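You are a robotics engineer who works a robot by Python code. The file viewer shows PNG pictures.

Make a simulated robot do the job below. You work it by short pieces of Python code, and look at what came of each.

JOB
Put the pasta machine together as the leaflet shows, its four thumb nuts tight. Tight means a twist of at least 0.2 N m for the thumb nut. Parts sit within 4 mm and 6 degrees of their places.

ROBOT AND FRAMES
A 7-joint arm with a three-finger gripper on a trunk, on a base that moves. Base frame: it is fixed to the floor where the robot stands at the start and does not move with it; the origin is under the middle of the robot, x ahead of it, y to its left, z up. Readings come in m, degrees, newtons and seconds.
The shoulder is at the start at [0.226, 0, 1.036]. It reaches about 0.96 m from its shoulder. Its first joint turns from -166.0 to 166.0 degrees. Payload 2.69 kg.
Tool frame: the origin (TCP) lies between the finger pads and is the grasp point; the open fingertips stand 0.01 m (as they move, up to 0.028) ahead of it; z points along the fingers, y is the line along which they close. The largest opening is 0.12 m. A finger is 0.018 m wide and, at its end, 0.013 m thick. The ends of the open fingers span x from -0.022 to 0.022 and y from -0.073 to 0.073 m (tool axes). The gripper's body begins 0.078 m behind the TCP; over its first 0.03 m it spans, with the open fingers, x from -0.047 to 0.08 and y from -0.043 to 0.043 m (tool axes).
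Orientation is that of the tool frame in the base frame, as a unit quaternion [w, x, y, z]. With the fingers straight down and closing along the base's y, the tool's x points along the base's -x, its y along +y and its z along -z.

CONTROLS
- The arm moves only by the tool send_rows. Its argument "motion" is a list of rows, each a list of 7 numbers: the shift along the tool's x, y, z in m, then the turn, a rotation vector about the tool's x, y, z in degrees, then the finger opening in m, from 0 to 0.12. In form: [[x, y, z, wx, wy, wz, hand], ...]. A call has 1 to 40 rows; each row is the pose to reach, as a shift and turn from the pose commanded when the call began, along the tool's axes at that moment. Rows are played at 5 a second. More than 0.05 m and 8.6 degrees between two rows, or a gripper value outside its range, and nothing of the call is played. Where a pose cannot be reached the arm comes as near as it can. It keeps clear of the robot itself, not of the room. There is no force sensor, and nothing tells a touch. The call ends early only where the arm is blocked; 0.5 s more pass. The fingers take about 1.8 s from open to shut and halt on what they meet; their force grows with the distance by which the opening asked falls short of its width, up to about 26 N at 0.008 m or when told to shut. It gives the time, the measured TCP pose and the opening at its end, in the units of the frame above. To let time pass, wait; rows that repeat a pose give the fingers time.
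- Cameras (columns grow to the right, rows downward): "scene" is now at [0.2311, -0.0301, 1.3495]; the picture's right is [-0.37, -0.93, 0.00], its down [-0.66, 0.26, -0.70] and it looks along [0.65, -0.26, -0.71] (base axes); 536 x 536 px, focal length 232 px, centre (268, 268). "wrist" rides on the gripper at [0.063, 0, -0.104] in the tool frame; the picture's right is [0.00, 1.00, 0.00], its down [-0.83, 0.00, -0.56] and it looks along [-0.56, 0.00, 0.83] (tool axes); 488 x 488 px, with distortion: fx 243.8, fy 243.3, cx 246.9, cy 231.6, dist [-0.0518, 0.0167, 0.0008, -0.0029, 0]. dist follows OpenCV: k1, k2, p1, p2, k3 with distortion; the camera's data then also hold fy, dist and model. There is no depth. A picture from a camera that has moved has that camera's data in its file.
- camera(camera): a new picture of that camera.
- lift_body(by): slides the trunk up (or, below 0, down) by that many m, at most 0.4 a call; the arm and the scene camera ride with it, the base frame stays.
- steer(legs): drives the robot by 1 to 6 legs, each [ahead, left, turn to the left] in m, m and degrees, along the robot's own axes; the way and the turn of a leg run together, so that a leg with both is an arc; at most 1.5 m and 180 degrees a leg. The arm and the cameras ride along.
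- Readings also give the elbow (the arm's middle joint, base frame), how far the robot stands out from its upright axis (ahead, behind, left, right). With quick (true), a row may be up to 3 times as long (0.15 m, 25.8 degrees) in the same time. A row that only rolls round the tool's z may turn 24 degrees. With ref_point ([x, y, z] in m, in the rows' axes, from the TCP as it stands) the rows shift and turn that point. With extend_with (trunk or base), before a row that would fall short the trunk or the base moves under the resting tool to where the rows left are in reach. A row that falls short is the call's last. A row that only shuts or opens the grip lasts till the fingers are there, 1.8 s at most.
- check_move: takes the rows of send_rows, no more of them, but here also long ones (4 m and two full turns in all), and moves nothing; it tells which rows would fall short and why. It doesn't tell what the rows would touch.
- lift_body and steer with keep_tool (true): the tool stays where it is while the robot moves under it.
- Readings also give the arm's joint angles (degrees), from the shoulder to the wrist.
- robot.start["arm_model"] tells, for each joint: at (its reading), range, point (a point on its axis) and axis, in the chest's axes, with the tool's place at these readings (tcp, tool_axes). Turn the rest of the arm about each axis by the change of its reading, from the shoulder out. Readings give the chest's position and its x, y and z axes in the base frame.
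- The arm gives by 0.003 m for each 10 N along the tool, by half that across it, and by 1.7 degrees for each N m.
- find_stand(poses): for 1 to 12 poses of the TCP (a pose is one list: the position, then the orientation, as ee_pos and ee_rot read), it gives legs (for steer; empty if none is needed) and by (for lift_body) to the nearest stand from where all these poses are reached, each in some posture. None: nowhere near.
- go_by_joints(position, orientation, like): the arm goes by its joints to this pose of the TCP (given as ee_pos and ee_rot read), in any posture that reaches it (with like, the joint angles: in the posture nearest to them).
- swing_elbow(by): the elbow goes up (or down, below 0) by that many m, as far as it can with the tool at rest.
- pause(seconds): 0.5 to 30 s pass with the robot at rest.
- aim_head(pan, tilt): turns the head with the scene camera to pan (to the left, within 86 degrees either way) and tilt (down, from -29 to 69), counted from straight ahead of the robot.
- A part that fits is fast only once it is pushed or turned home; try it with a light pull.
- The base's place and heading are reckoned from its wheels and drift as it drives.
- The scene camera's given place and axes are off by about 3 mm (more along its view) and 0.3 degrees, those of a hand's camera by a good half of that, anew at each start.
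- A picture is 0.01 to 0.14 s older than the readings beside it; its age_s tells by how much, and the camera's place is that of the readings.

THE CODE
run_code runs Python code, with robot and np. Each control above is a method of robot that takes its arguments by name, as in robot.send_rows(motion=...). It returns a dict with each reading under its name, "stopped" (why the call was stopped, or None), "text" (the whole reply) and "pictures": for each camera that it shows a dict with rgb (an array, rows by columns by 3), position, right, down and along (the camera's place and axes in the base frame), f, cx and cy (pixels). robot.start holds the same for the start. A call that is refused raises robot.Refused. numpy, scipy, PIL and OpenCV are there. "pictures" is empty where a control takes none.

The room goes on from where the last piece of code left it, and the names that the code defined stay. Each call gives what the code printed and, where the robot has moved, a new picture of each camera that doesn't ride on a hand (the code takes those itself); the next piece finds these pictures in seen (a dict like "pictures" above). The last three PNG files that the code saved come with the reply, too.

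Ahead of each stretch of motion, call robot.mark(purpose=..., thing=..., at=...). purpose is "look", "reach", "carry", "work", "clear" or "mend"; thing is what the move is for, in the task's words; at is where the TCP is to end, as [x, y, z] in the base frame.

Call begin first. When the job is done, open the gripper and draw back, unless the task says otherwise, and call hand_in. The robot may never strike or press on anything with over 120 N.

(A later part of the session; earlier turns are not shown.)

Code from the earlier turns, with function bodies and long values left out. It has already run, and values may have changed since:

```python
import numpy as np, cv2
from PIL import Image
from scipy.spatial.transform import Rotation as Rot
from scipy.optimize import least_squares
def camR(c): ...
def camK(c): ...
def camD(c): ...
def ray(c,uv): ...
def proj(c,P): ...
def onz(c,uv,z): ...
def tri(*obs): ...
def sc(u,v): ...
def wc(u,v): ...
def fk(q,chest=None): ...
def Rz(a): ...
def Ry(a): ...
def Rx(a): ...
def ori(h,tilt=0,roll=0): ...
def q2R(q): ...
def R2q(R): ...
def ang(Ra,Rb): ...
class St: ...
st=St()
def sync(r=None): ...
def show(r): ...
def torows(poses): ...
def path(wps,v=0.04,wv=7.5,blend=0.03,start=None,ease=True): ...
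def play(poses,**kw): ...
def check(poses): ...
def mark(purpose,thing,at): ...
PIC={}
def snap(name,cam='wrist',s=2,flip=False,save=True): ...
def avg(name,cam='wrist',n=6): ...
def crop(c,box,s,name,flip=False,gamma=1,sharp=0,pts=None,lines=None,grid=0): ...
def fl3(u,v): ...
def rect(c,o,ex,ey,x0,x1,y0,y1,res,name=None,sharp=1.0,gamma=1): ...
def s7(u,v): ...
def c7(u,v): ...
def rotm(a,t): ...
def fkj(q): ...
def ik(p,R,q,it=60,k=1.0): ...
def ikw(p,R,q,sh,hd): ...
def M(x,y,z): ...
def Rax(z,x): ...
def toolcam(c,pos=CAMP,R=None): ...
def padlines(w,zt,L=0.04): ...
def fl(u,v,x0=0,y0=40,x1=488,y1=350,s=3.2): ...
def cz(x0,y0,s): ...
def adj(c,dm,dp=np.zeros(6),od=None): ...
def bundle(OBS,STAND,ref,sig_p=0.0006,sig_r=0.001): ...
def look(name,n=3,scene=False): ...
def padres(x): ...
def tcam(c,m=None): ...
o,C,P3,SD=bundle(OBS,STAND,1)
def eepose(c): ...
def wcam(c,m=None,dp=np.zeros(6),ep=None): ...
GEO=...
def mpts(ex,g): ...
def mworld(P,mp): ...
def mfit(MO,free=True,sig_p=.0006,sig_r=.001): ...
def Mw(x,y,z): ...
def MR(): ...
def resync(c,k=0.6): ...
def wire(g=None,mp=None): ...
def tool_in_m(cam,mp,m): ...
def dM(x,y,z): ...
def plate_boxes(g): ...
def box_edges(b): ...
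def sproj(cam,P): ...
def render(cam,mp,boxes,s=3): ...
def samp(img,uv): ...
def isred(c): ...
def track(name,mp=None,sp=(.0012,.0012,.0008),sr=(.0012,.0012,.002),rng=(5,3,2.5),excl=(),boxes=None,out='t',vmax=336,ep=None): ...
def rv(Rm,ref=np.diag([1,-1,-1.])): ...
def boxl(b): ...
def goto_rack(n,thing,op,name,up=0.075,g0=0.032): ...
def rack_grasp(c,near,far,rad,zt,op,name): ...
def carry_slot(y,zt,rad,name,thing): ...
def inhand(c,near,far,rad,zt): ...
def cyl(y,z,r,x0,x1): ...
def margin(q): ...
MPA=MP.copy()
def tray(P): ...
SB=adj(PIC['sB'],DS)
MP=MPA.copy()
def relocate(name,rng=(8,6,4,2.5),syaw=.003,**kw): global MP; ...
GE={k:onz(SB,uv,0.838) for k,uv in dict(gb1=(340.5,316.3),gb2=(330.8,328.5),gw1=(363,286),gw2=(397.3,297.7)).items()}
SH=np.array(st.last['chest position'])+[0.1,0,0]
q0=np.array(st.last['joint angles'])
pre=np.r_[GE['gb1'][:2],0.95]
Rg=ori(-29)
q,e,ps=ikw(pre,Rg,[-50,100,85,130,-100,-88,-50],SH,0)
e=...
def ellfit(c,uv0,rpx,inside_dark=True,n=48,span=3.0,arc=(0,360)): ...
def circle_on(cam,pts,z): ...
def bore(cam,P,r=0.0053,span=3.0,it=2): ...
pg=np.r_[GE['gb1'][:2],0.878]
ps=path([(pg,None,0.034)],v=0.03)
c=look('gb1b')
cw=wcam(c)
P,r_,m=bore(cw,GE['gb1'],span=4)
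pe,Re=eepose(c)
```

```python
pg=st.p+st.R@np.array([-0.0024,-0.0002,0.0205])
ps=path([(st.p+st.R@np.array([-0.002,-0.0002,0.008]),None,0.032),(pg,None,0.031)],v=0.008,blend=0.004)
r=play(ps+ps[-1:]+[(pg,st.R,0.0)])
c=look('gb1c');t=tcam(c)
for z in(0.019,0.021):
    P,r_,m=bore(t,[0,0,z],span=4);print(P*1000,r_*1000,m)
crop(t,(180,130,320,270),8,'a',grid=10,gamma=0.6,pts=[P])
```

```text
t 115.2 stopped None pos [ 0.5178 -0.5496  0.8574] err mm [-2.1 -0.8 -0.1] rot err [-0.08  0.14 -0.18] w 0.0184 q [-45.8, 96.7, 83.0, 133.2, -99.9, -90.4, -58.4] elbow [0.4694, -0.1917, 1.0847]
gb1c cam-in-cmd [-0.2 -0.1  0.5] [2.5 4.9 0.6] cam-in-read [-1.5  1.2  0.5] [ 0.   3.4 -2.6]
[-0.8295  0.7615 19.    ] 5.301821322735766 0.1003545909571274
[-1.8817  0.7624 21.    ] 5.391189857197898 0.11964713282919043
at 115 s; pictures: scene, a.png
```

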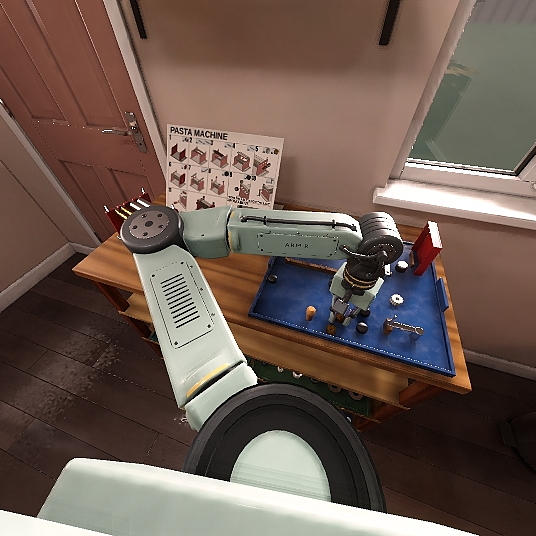

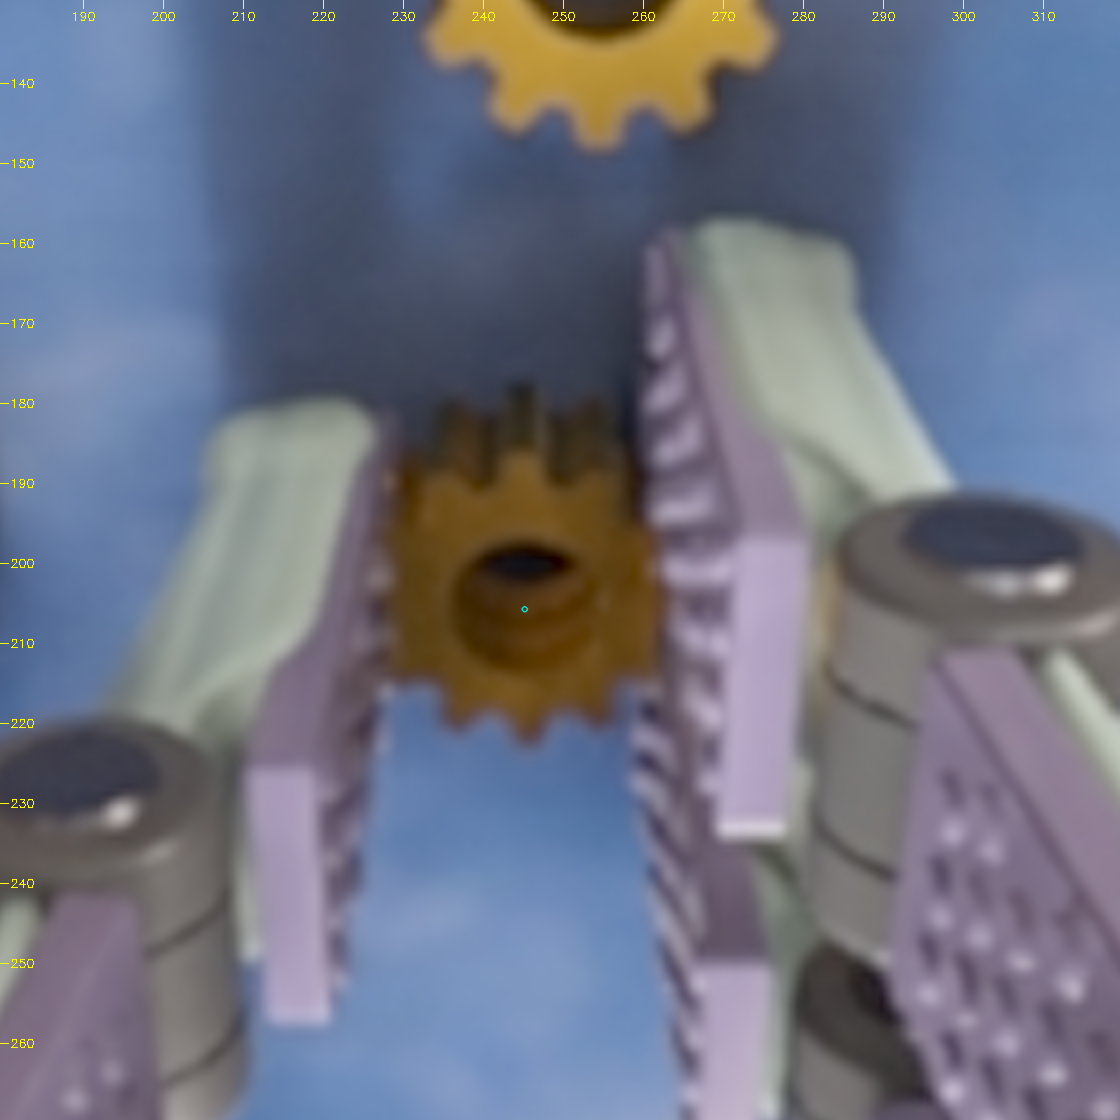

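```python
AZ=-0.016
def Rins(roll=10):
    "tool z along -X of the frame, double fingers up and leaning to the rear"
    return MR()@Rx(-roll)@Rax([-1,0,0],[0,-1,0])
print(MR().T@Rins())
def gear_carry(y,inh,name,thing,gap=0.012):
    Rt=Rins();tgt=Mw(0.101+gap,y,AZ)-Rt@np.array(inh)
    mark('carry',thing,Mw(0.085,y,AZ)-Rt@np.array(inh))
    XM=MR()[:,0]
    Rmid=st.R@Rot.from_rotvec(Rot.from_matrix(st.R.T@Rt).as_rotvec()*0.08).as_matrix()
    ps=path([(st.p+[0,0,0.085],Rmid,None,0.03),(tgt+XM*0.05+[0,0,0.02],Rt,None,0.045),(tgt+XM*0.018,Rt,None,0.02),(tgt,Rt,None,0.008)],blend=0.04);print(len(ps))
    r=check(ps)
    if 'every row is in reach' not in r['text']: return
    r=play(ps+ps[-1:]*2)
    return look(name)
c=gear_carry(GEO['y4'],(-0.0004,0.00075,0.0322),'g1a','brass gear')
if c is not None:
    cw=wcam(c);crop(cw,(0,0,488,350),3,'c',grid=10,gamma=0.7,lines=wire())
```

```text
[[-0.      0.     -1.    ]
 [-0.9848  0.1736 -0.    ]
 [ 0.1736  0.9848  0.    ]]
19
every row is in reach
t 119.6 stopped None pos [ 0.6457 -0.0476  0.9156] err mm [ 1.6 -1.6 -0.7] rot err [-0.09 -0.03  0.25] w 0.0184 q [-80.2, 105.8, 119.7, 125.1, -3.9, -101.0, -23.8] elbow [0.2864, -0.0822, 1.1146]
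g1a cam-in-cmd [-1.9 -1.1 -1.3] [ 1.8  2.1 -4.5] cam-in-read [ 0.8 -0.9 -0.4] [-0.1 -1.9 -3.3]
at 120 s; pictures: scene, c.png
```

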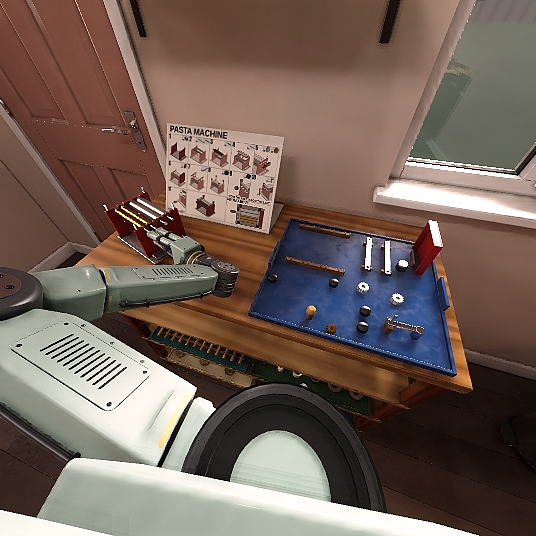

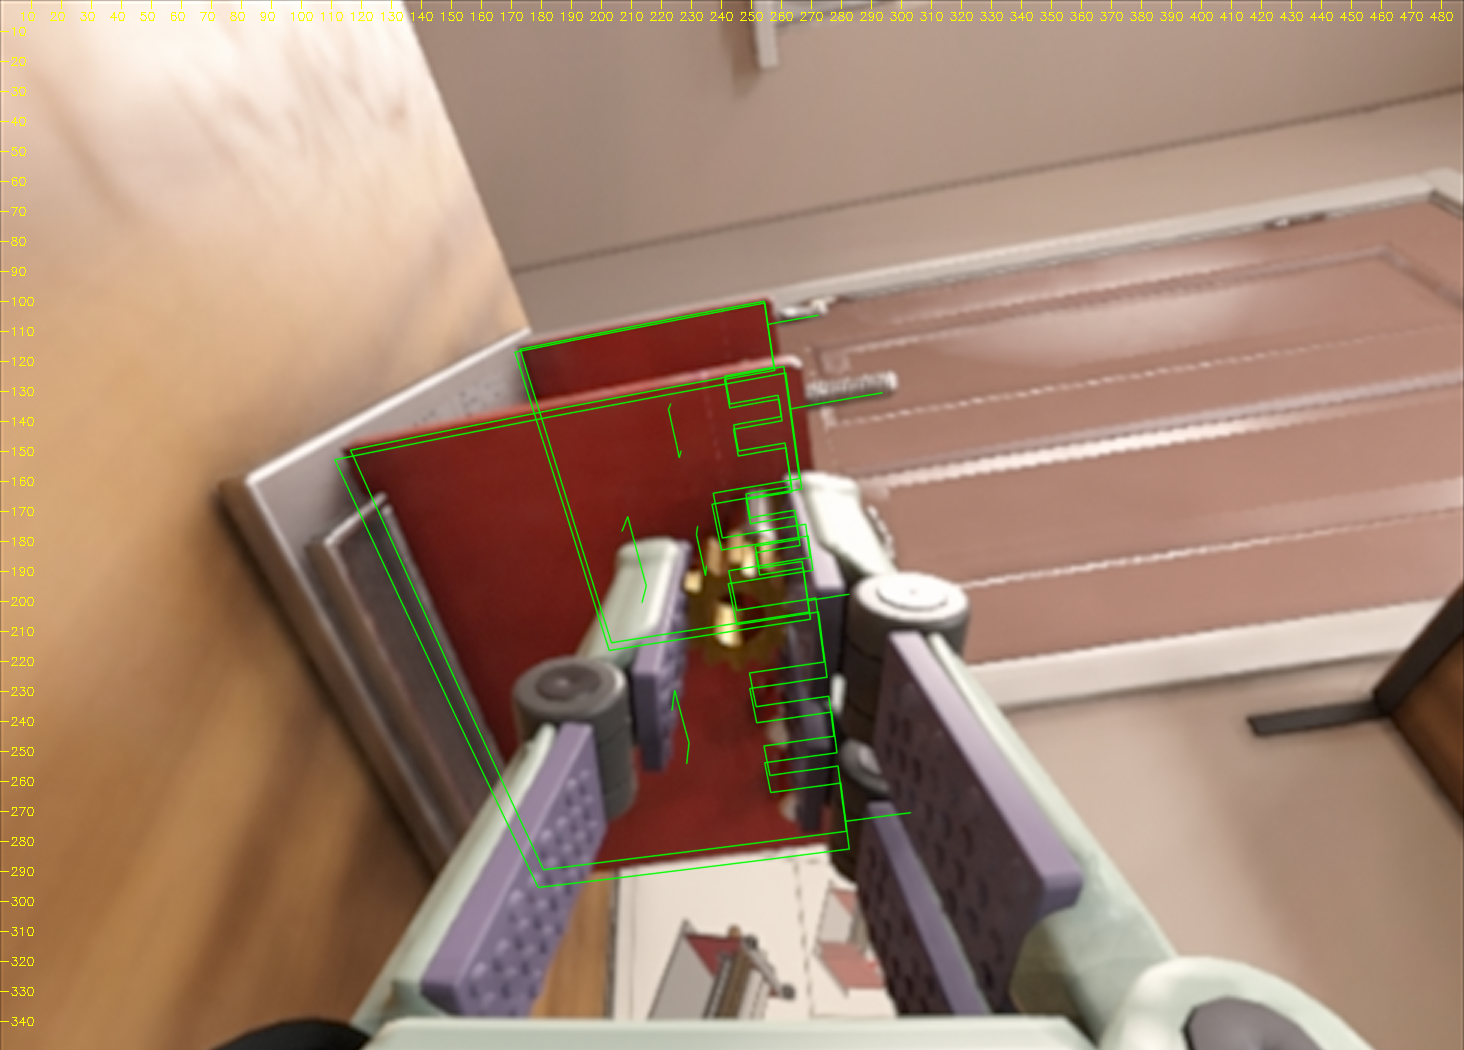

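```python
EXG=[(165,172,330,275),(258,150,330,300)]
pm,Rm=track('g1a',sp=(.005,.005,.005),sr=(.003,.003,.005),rng=(7,5,3,2.5),excl=EXG)
RI=MR().T@Rins();print(rv(Rm,RI));inh=np.array((-0.0004,0.00075,0.0322));print('gear face',(pm+Rm@inh)*1000,'axle',GEO['y4']*1000)
L=[l for y in('y1','y2','y3','y4') for l in cyl(GEO[y],AZ,.005,.083,.101)]
crop(c['cam'],(200,90,320,300),6,'a',grid=10,gamma=0.6,lines=L+wire()[:4:1][:2])
crop(c['cam'],(200,90,320,300),6,'b',grid=10,gamma=0.6)
```

```text
g1a edges 376 inl 344 med 0.28 bias 0.51 dx [-0.3 -2.3 -7.2  9.9 -8.4 -2.7] sd [0.5 0.4 0.3 1.6 2.1 1.1] 
  tool in frame [148.32 -38.22 -24.31]
[0.14 0.65 0.02]
gear face [116.1286 -37.7115 -23.2814] axle -40.38003764490162
at 120 s; pictures: t.png, a.png, b.png
```

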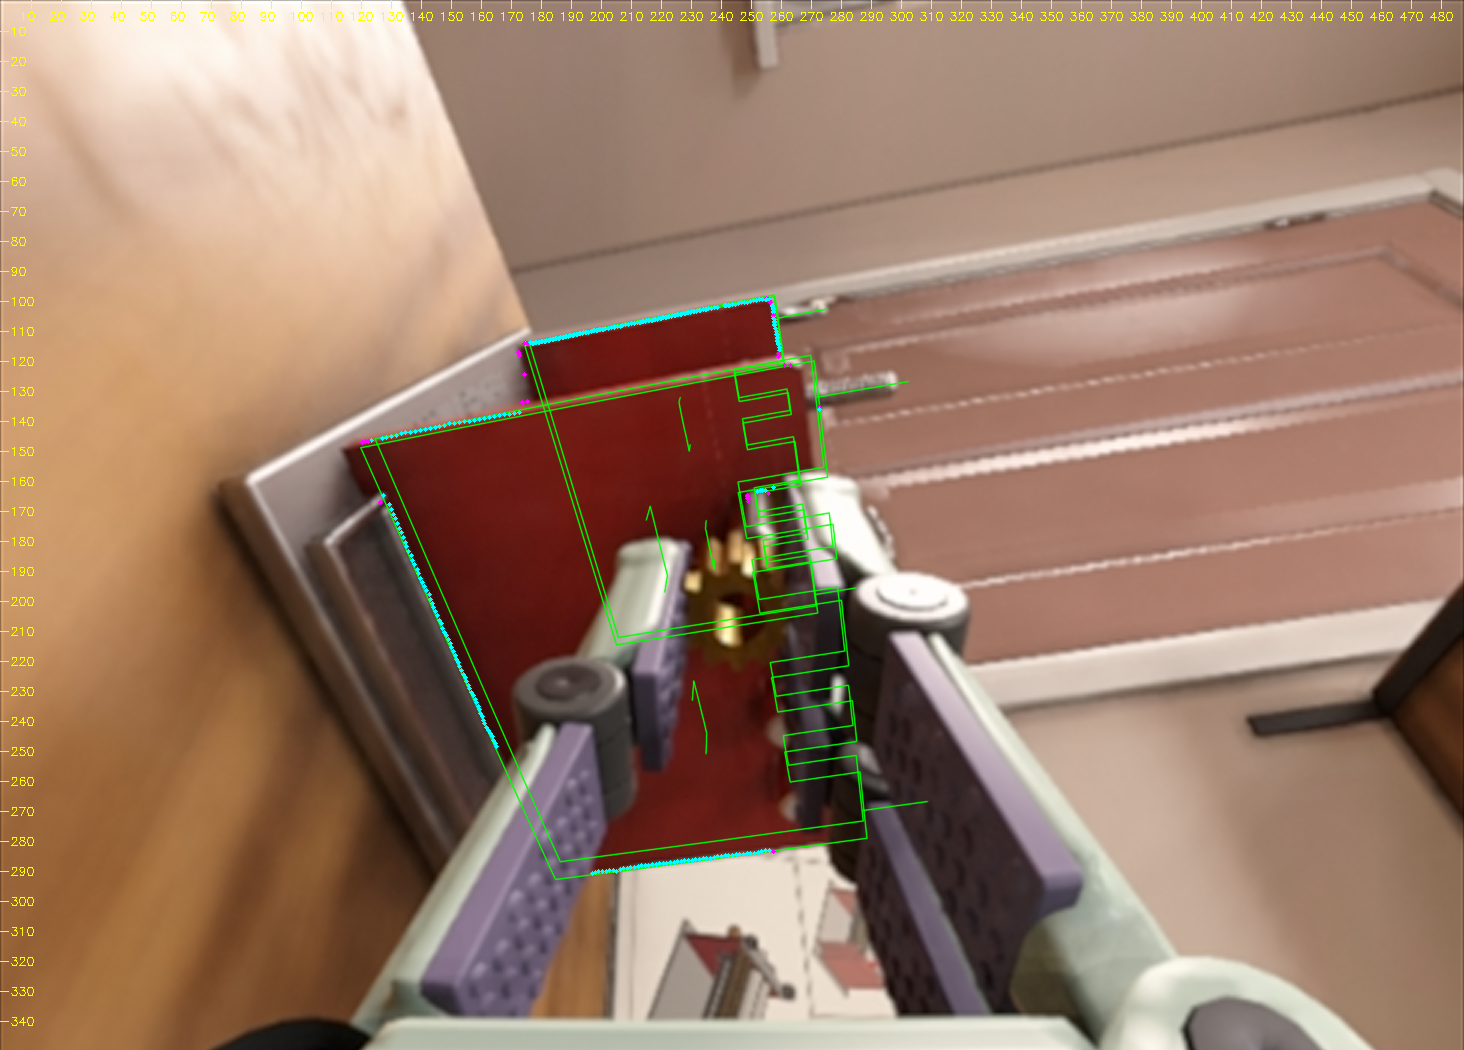

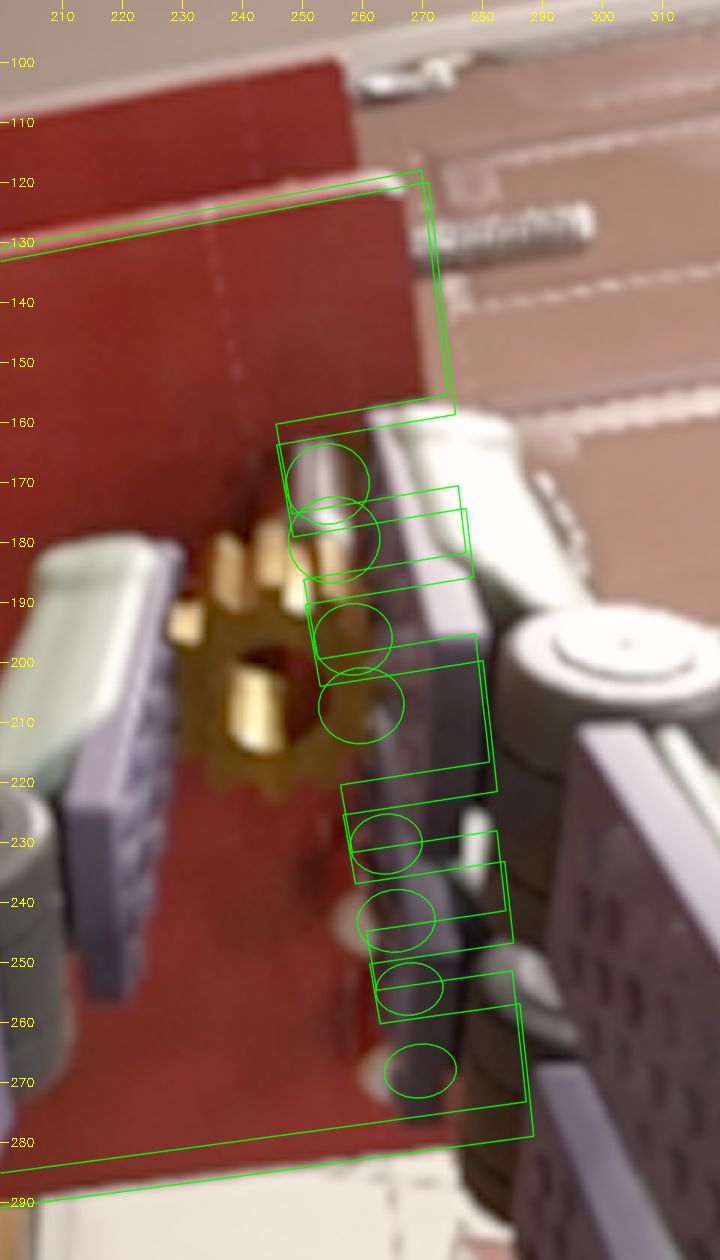

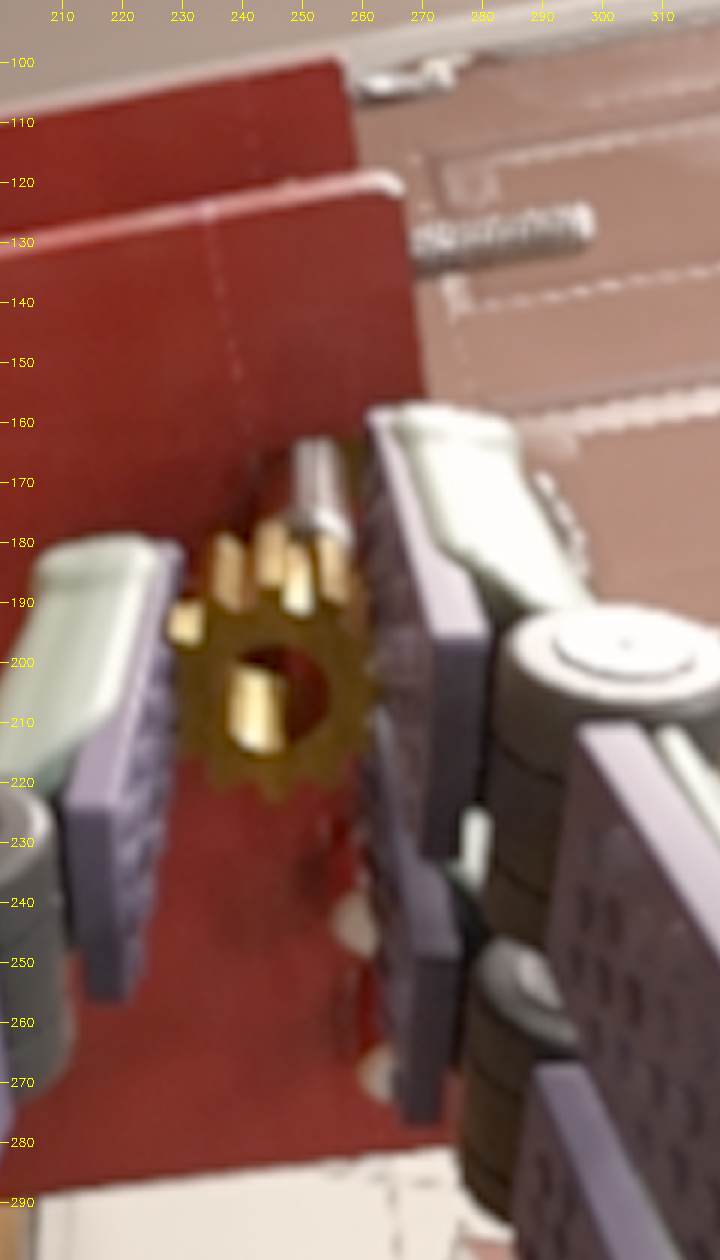

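```python
import inspect
_box_edges=box_edges
def box_edges(b):
    V,E=_box_edges(b);return V,[e for e in E if not(e[0][2]<-0.1 and e[1][2]<-0.1 and e[0][0]>0.08 and e[1][0]>0.08)]
pm,Rm=track('g1a',sp=(.005,.005,.005),sr=(.003,.003,.005),rng=(7,5,3,2.5),excl=EXG)
print(rv(Rm,RI));print('gear face',(pm+Rm@inh)*1000,'axle',GEO['y4']*1000)
L=[l for y in('y1','y2','y3','y4') for l in cyl(GEO[y],AZ,.005,.083,.101)]
crop(c['cam'],(200,90,320,300),6,'a',grid=10,gamma=0.6,lines=L+wire()[1:2]+wire()[6:8])
```

```text
g1a edges 349 inl 306 med 0.28 bias 0.39 dx [-0.3 -1.9 -4.2  0.8 -4.5 -3. ] sd [0.5 0.4 0.2 1.5 2.  1. ] 
  tool in frame [147.93 -38.4  -21.27]
[0.2  0.08 0.01]
gear face [115.7356 -37.8794 -20.5563] axle -40.38003764490162
at 120 s; pictures: t.png, a.png
```

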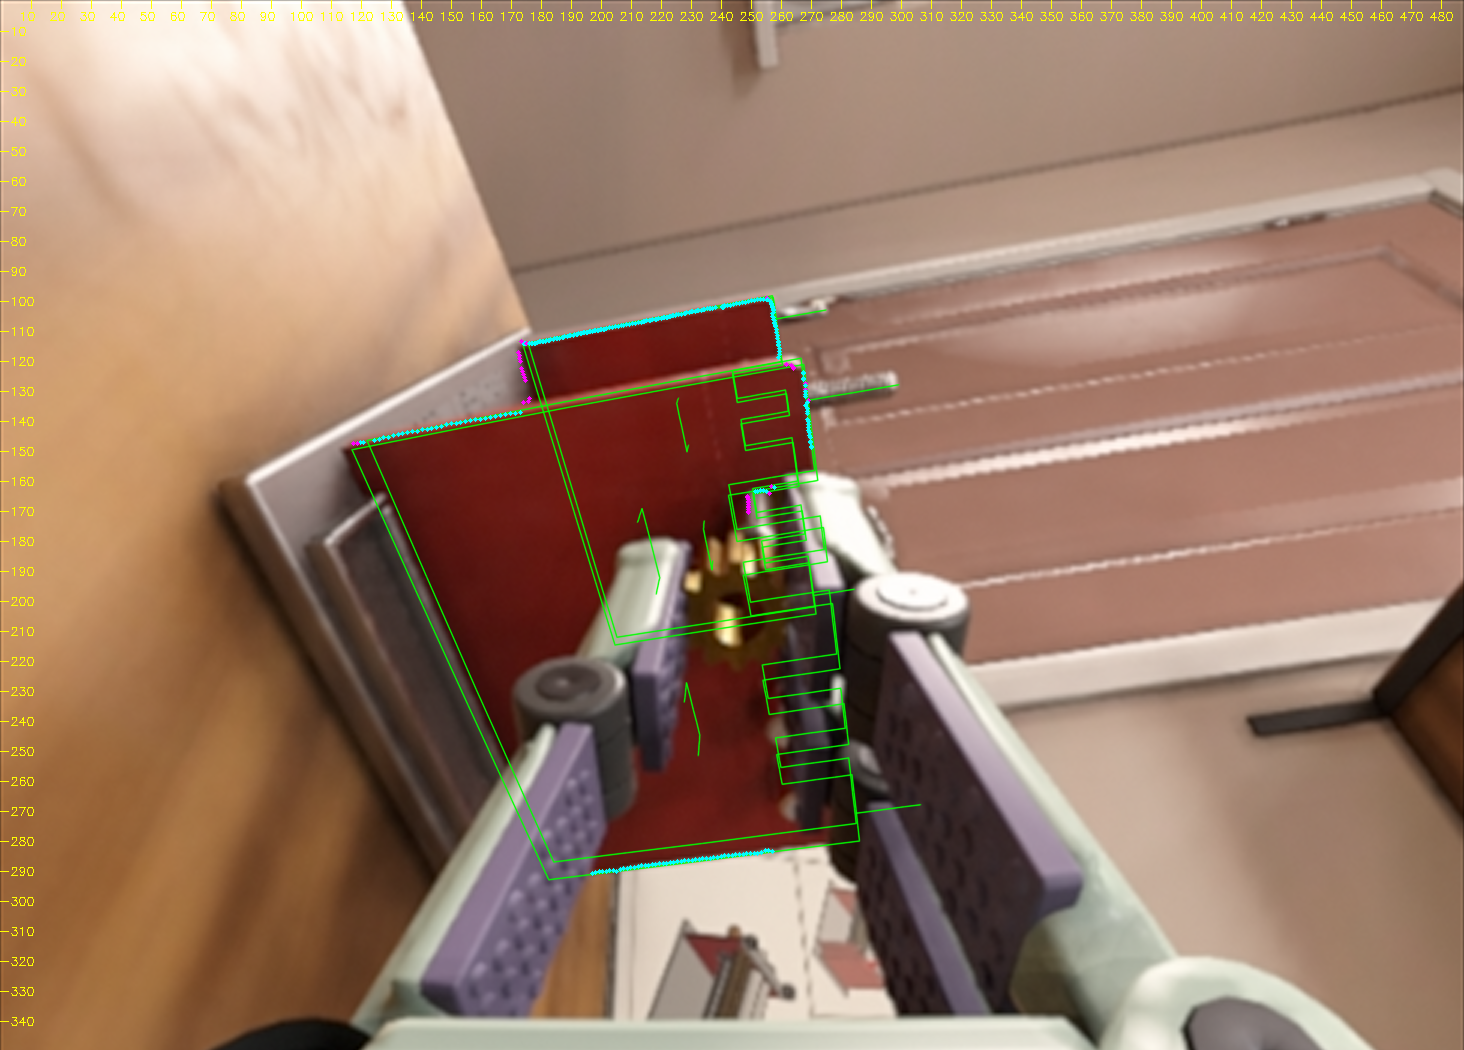

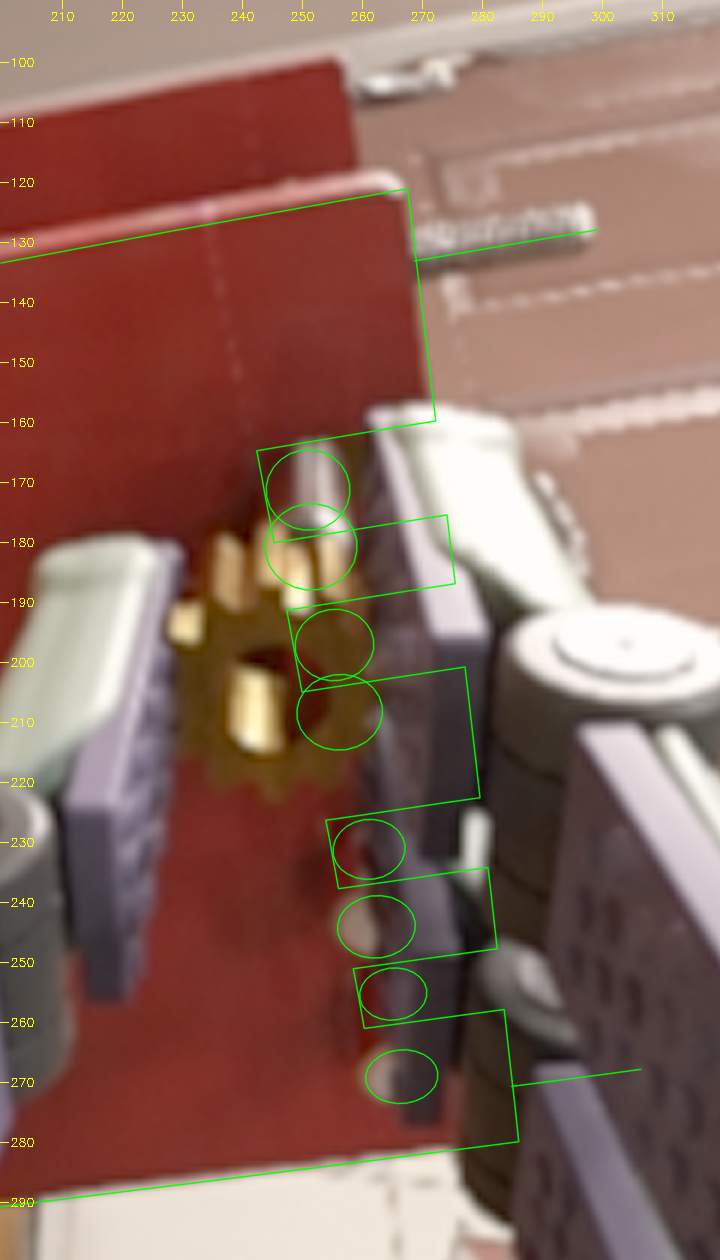

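```python
p1=st.p+dM(-0.005,-0.0025,0.0042);p2=p1+dM(-0.0055,0,0)
ps=path([(p1,None),(p2,None)],v=0.004,blend=0.002);r=play(ps+ps[-1:]*2)
def gearlook(name,y,inh,rb=0.0053):
    c=look(name);ep=eepose(c);ep=(ep[0]+SAG,ep[1])
    pm,Rm=track(name,sp=(.003,.003,.003),sr=(.003,.003,.004),rng=(4,3,2.5),excl=EXG,ep=ep);inh=np.array(inh)
    f=pm+Rm@inh;print(rv(Rm,MR().T@Rins()),'gear face',f*1000,'off',(f-[0.101,y,AZ])*1000)
    L=[l for k in('y1','y2','y3','y4') for l in cyl(GEO[k],AZ,.005,.083,.101)]
    a=crop(c['cam'],(205,150,285,280),9,None,grid=5,gamma=0.6,lines=L+wire()[1:2]);b=crop(c['cam'],(205,150,285,280),9,None,grid=5,gamma=0.6,sharp=0.8)
    Image.fromarray(np.hstack([a,b])).save('a.png');return c,f
SAG=np.array([-0.0003,-0.0019,-0.004])
c,f=gearlook('g1b',GEO['y4'],inh)
```

```text
t 121.1 stopped None pos [ 0.6468 -0.034   0.9212] err mm [-0.   1.6  0.7] rot err [0.   0.04 0.14] w 0.0184 q [-81.3, 106.4, 119.2, 124.0, -3.9, -98.7, -23.5] elbow [0.2761, -0.0812, 1.1199]
g1b cam-in-cmd [-0.9  0.1 -1.2] [ 1.7  3.  -5.2] cam-in-read [-1.5 -0.6 -2.4] [ 1.   0.6 -5.9]
g1b edges 309 inl 275 med 0.16 bias -0.06 dx [-0.9 -0.9 -0.5  0.  -4.9 -3.6] sd [0.4 0.3 0.2 1.6 1.8 0.9] 
  tool in frame [137.57 -43.15 -16.04]
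[ 0.21  0.08 -0.06] gear face [105.3709 -42.5989 -15.3201] off [ 4.3709 -2.2188  0.6799]
at 121 s; pictures: scene, t.png, a.png
```

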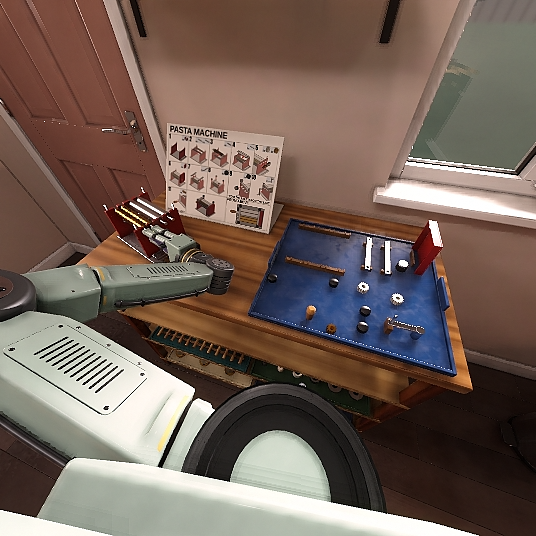

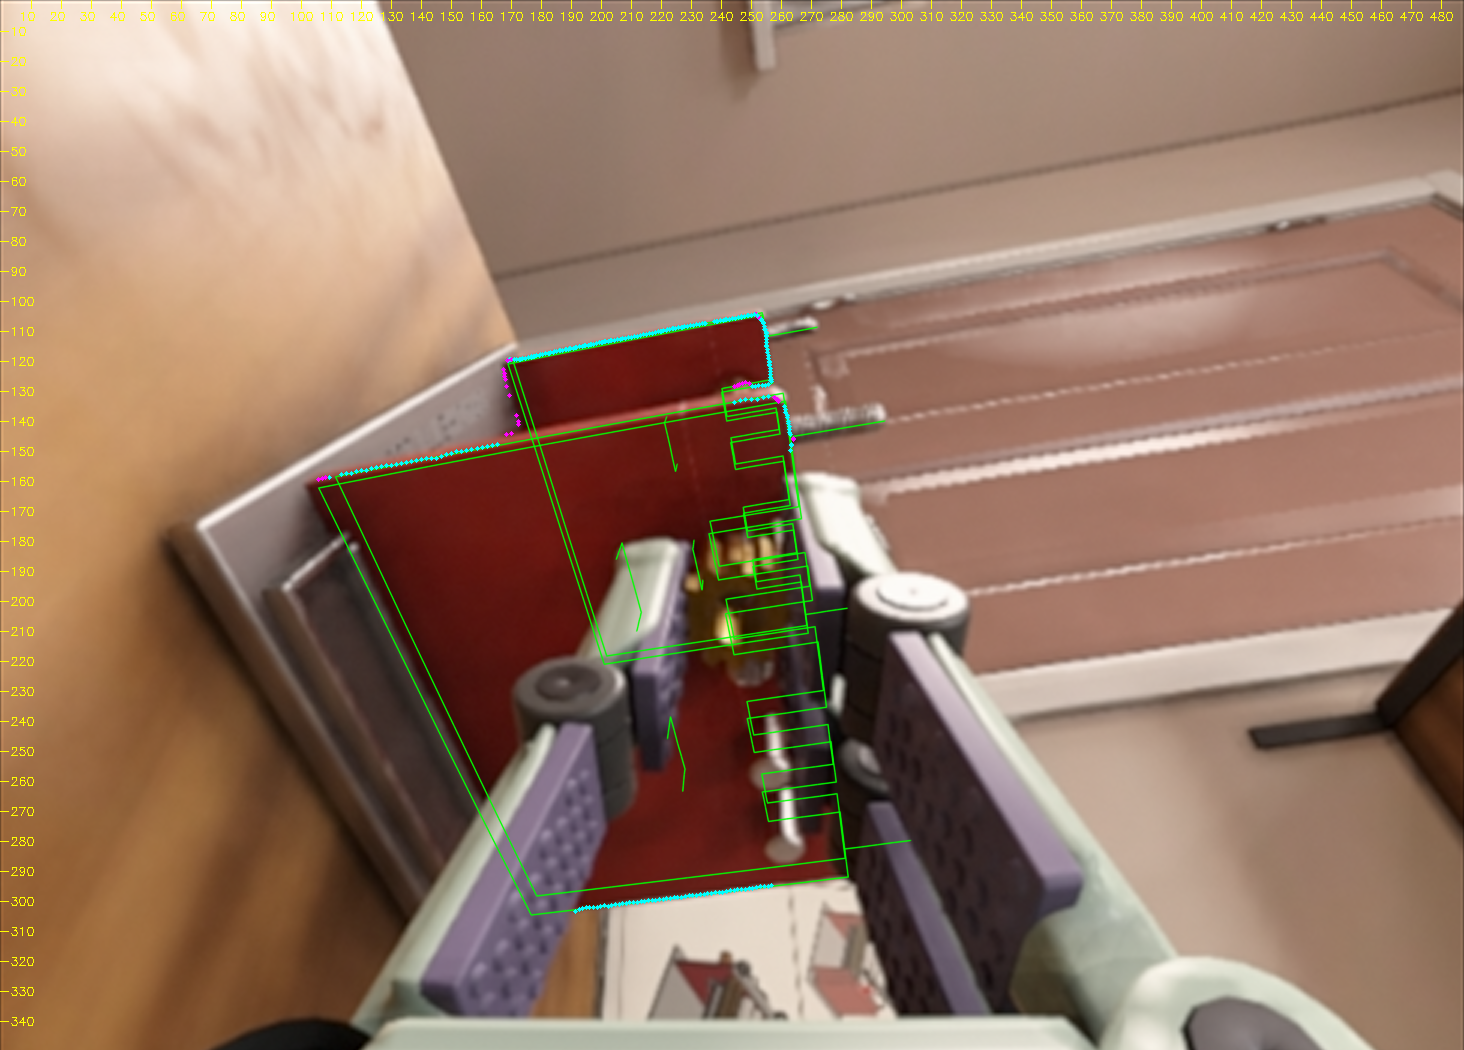

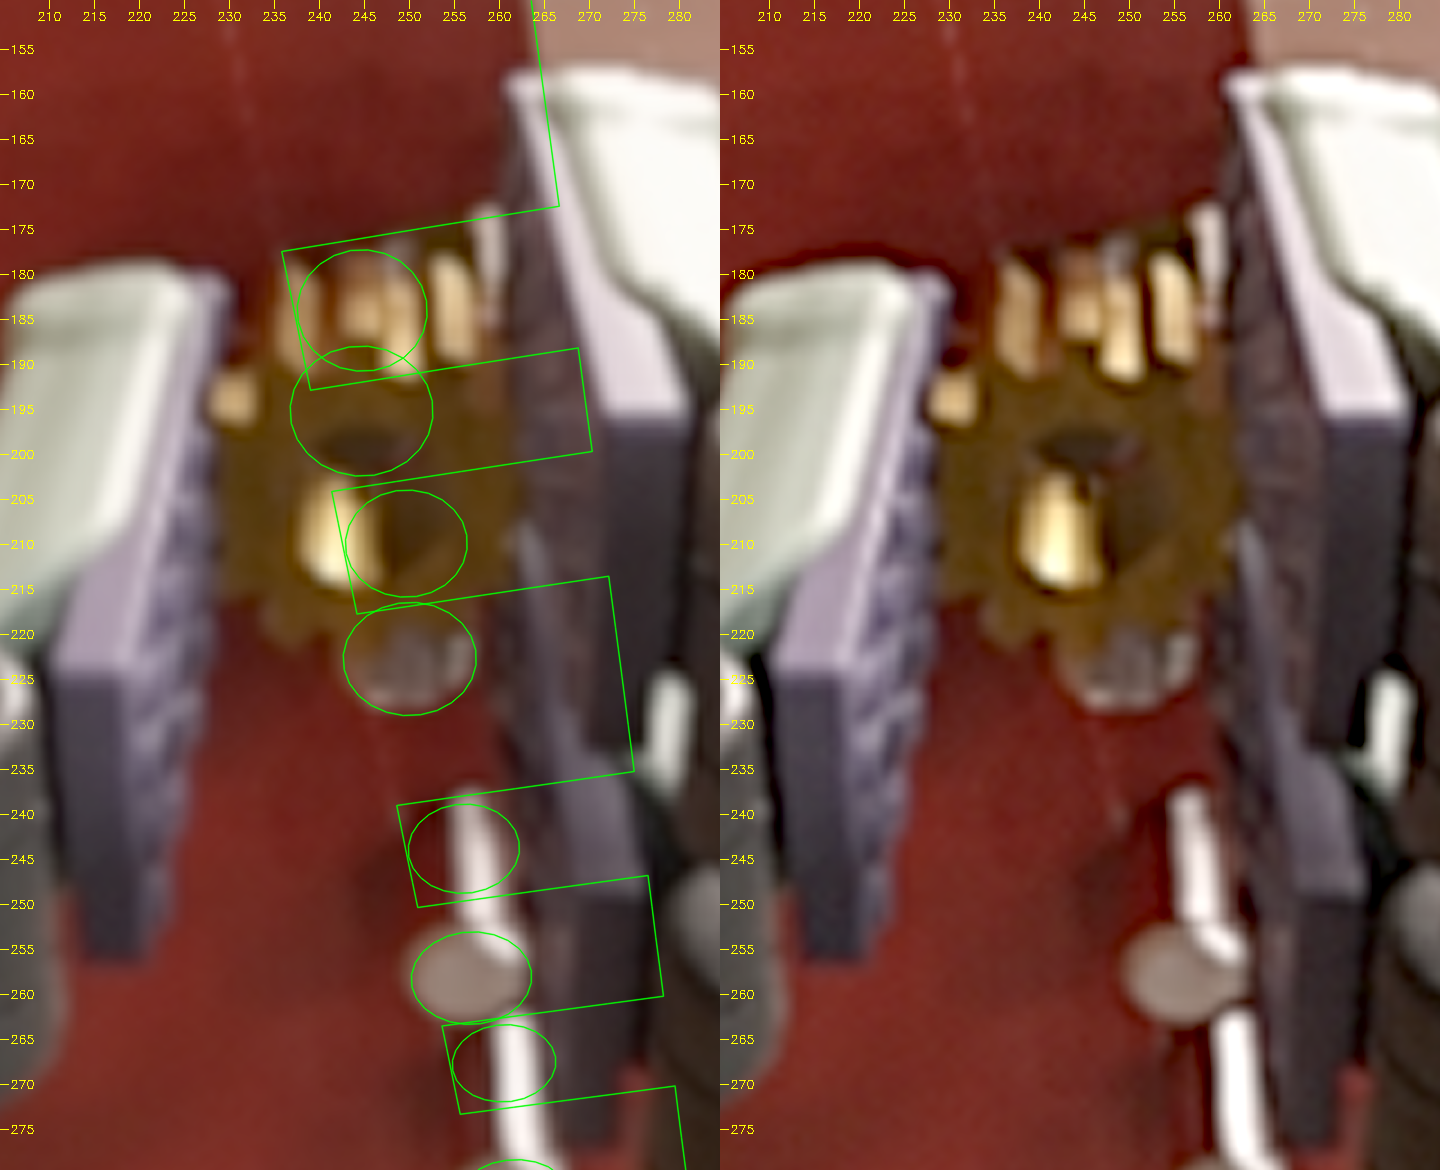

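```python
AZ=-0.0166
p1=st.p+dM(-0.002,0.0016,-0.0012)
r=play(path([(p1,None)],v=0.002)+[(p1,st.R,0)]*2)
c,f=gearlook('g1c',GEO['y4'],inh)
```

```text
t 122.2 stopped None pos [ 0.6501 -0.0353  0.9187] err mm [ 0.9 -0.7 -0.6] rot err [-0.14  0.16  0.08] w 0.0184 q [-81.0, 106.2, 119.3, 123.5, -3.8, -98.5, -23.5] elbow [0.2815, -0.0823, 1.1157]
g1c cam-in-cmd [-0.7 -0.6 -1.1] [ 1.1  2.6 -3.2] cam-in-read [ 0.6 -0.7 -0.9] [-2.6  1.9 -4.5]
g1c edges 306 inl 275 med 0.19 bias -0.01 dx [-1.   0.3  0.4  1.8 -4.6 -2.7] sd [0.5 0.4 0.2 1.6 2.  1. ] 
  tool in frame [135.37 -41.38 -17.41]
[ 0.06  0.09 -0.05] gear face [103.1711 -40.8355 -16.6877] off [ 2.1711 -0.4555 -0.0877]
at 122 s; pictures: scene, t.png, a.png
```

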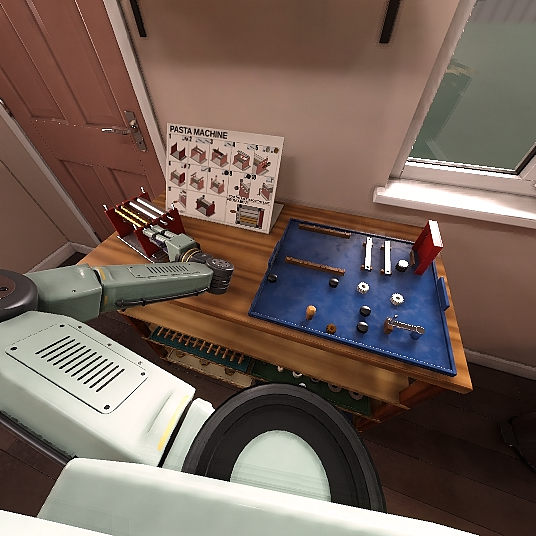

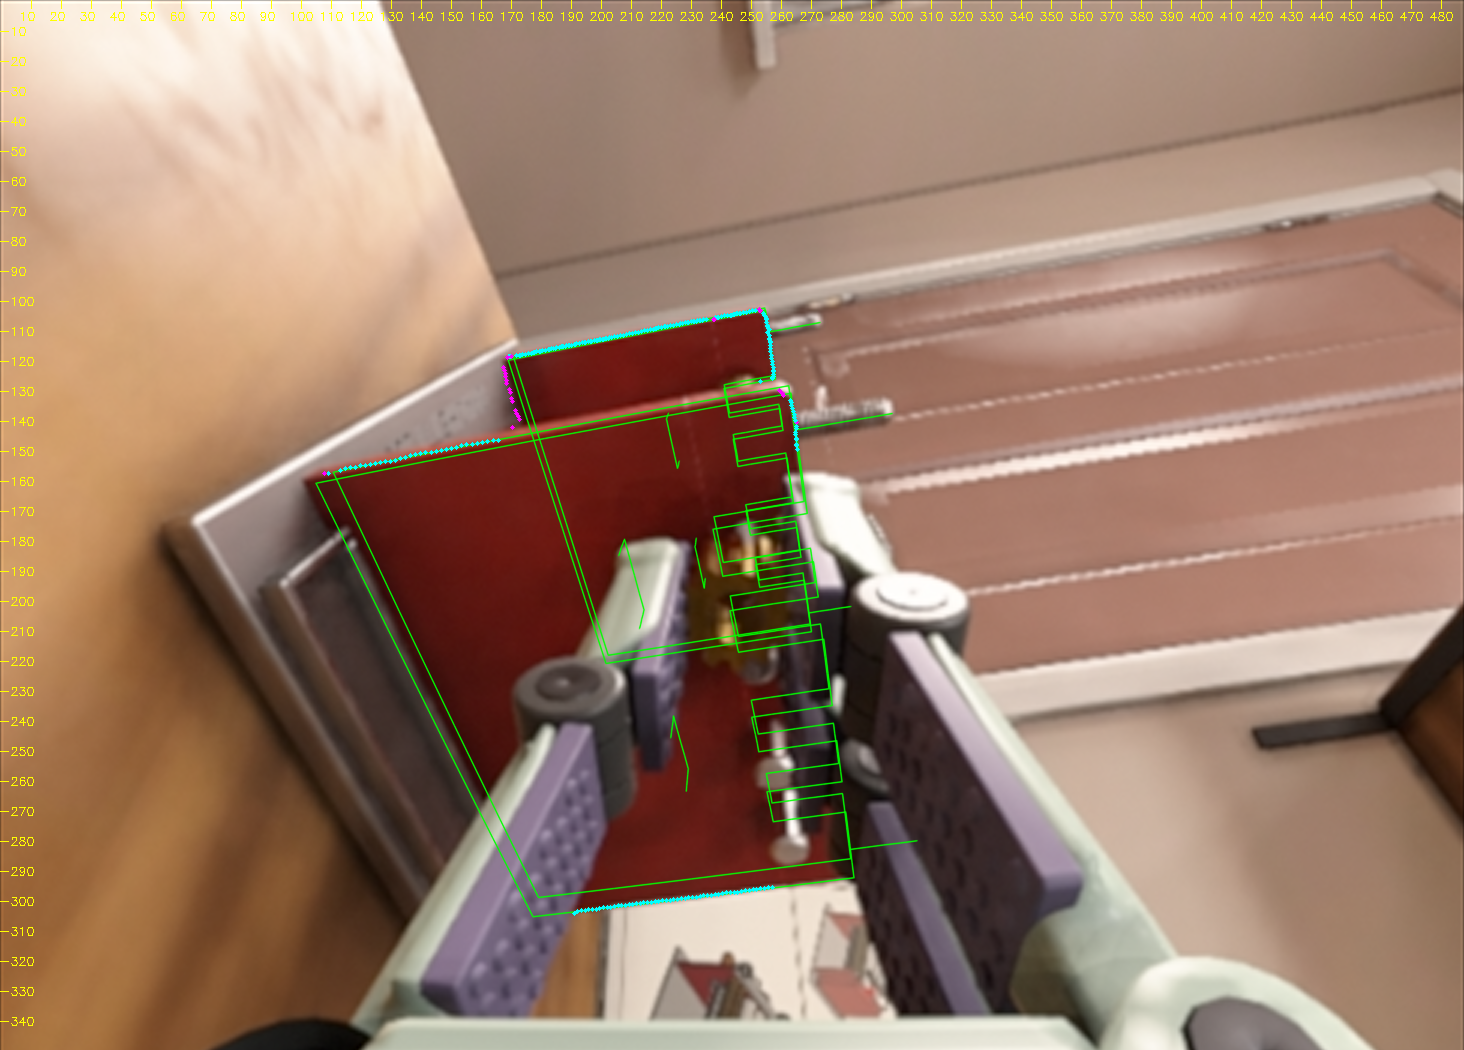

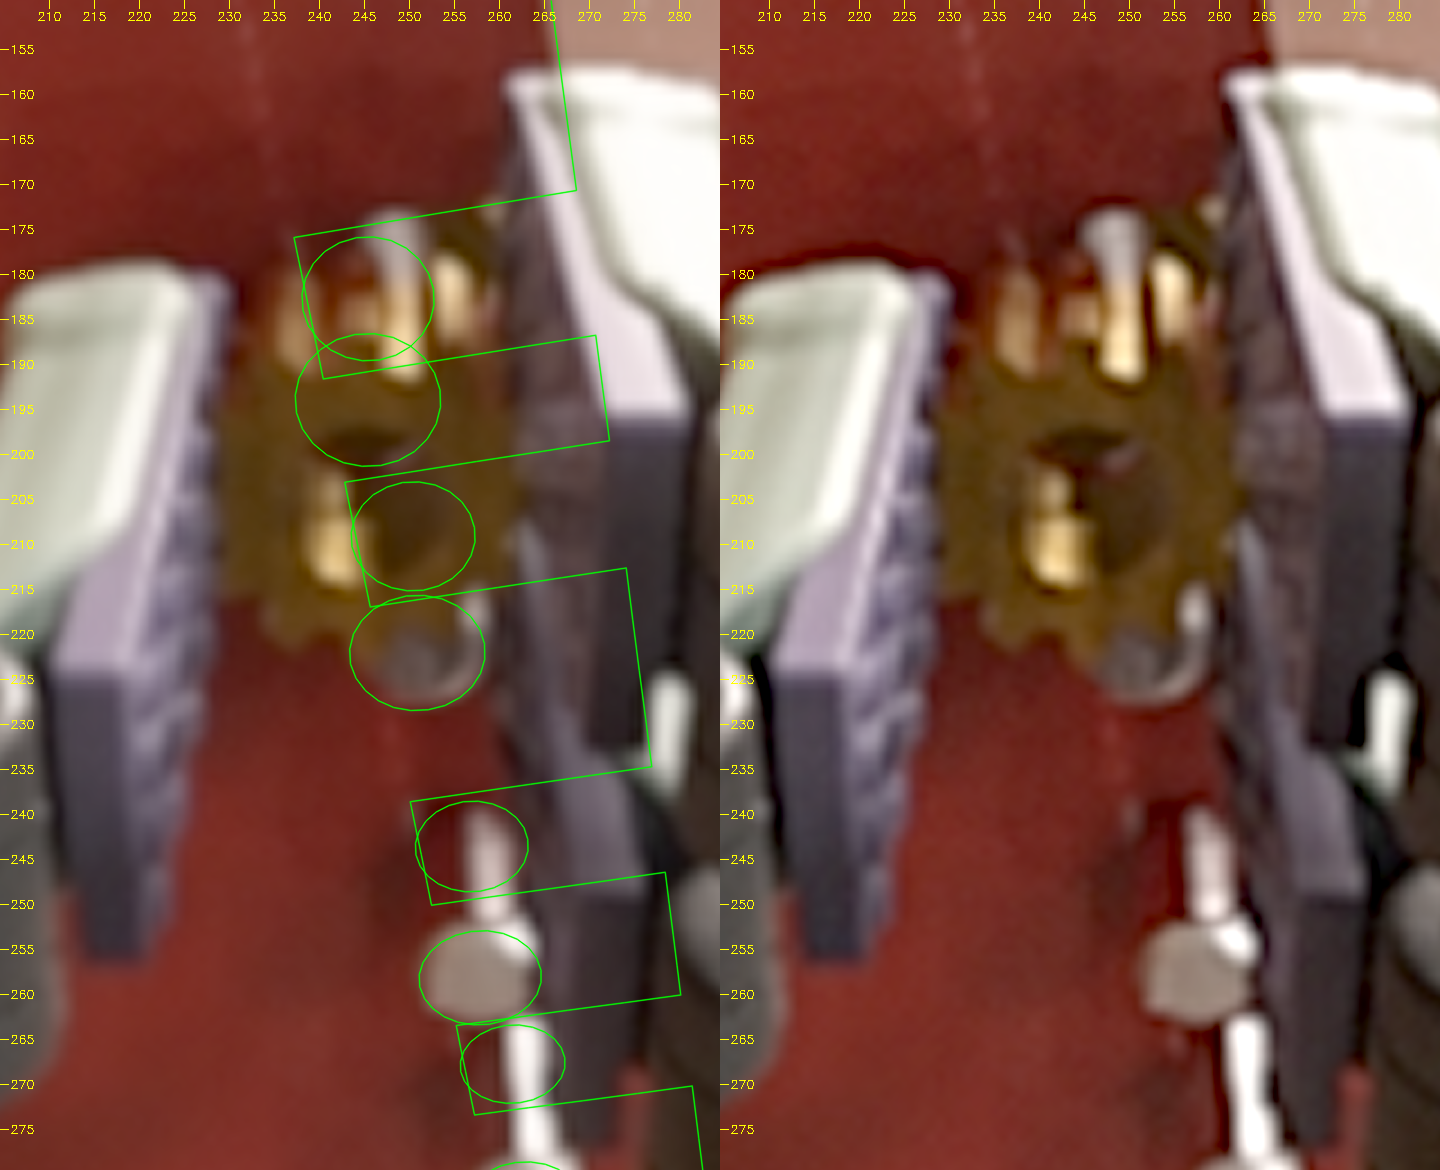

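```python
p1=st.p+dM(-0.0065,0.0002,0)
r=play(path([(p1,None)],v=0.0015)+[(p1,st.R,0)])
c,f=gearlook('g1d',GEO['y4'],inh)
```

```text
t 124.3 stopped None pos [ 0.6519 -0.0285  0.9197] err mm [-0.6  0.5  0.4] rot err [ 0.05 -0.06  0.08] w 0.0184 q [-81.1, 106.0, 119.4, 122.5, -3.5, -97.5, -23.4] elbow [0.2788, -0.0822, 1.1145]
g1d cam-in-cmd [-0.3 -1.1 -0.9] [-0.4  2.4 -4.3] cam-in-read [-1.  -1.2 -1. ] [ 0.6  0.9 -3.8]
g1d edges 308 inl 277 med 0.14 bias -0.08 dx [-0.4 -0.6  0.1 -0.2 -5.3 -3.1] sd [0.4 0.3 0.2 1.5 1.8 0.9] 
  tool in frame [129.08 -41.35 -17.21]
[ 0.24  0.19 -0.09] gear face [ 96.8834 -40.7783 -16.4277] off [-4.1166 -0.3983  0.1723]
at 124 s; pictures: scene, t.png, a.png
```

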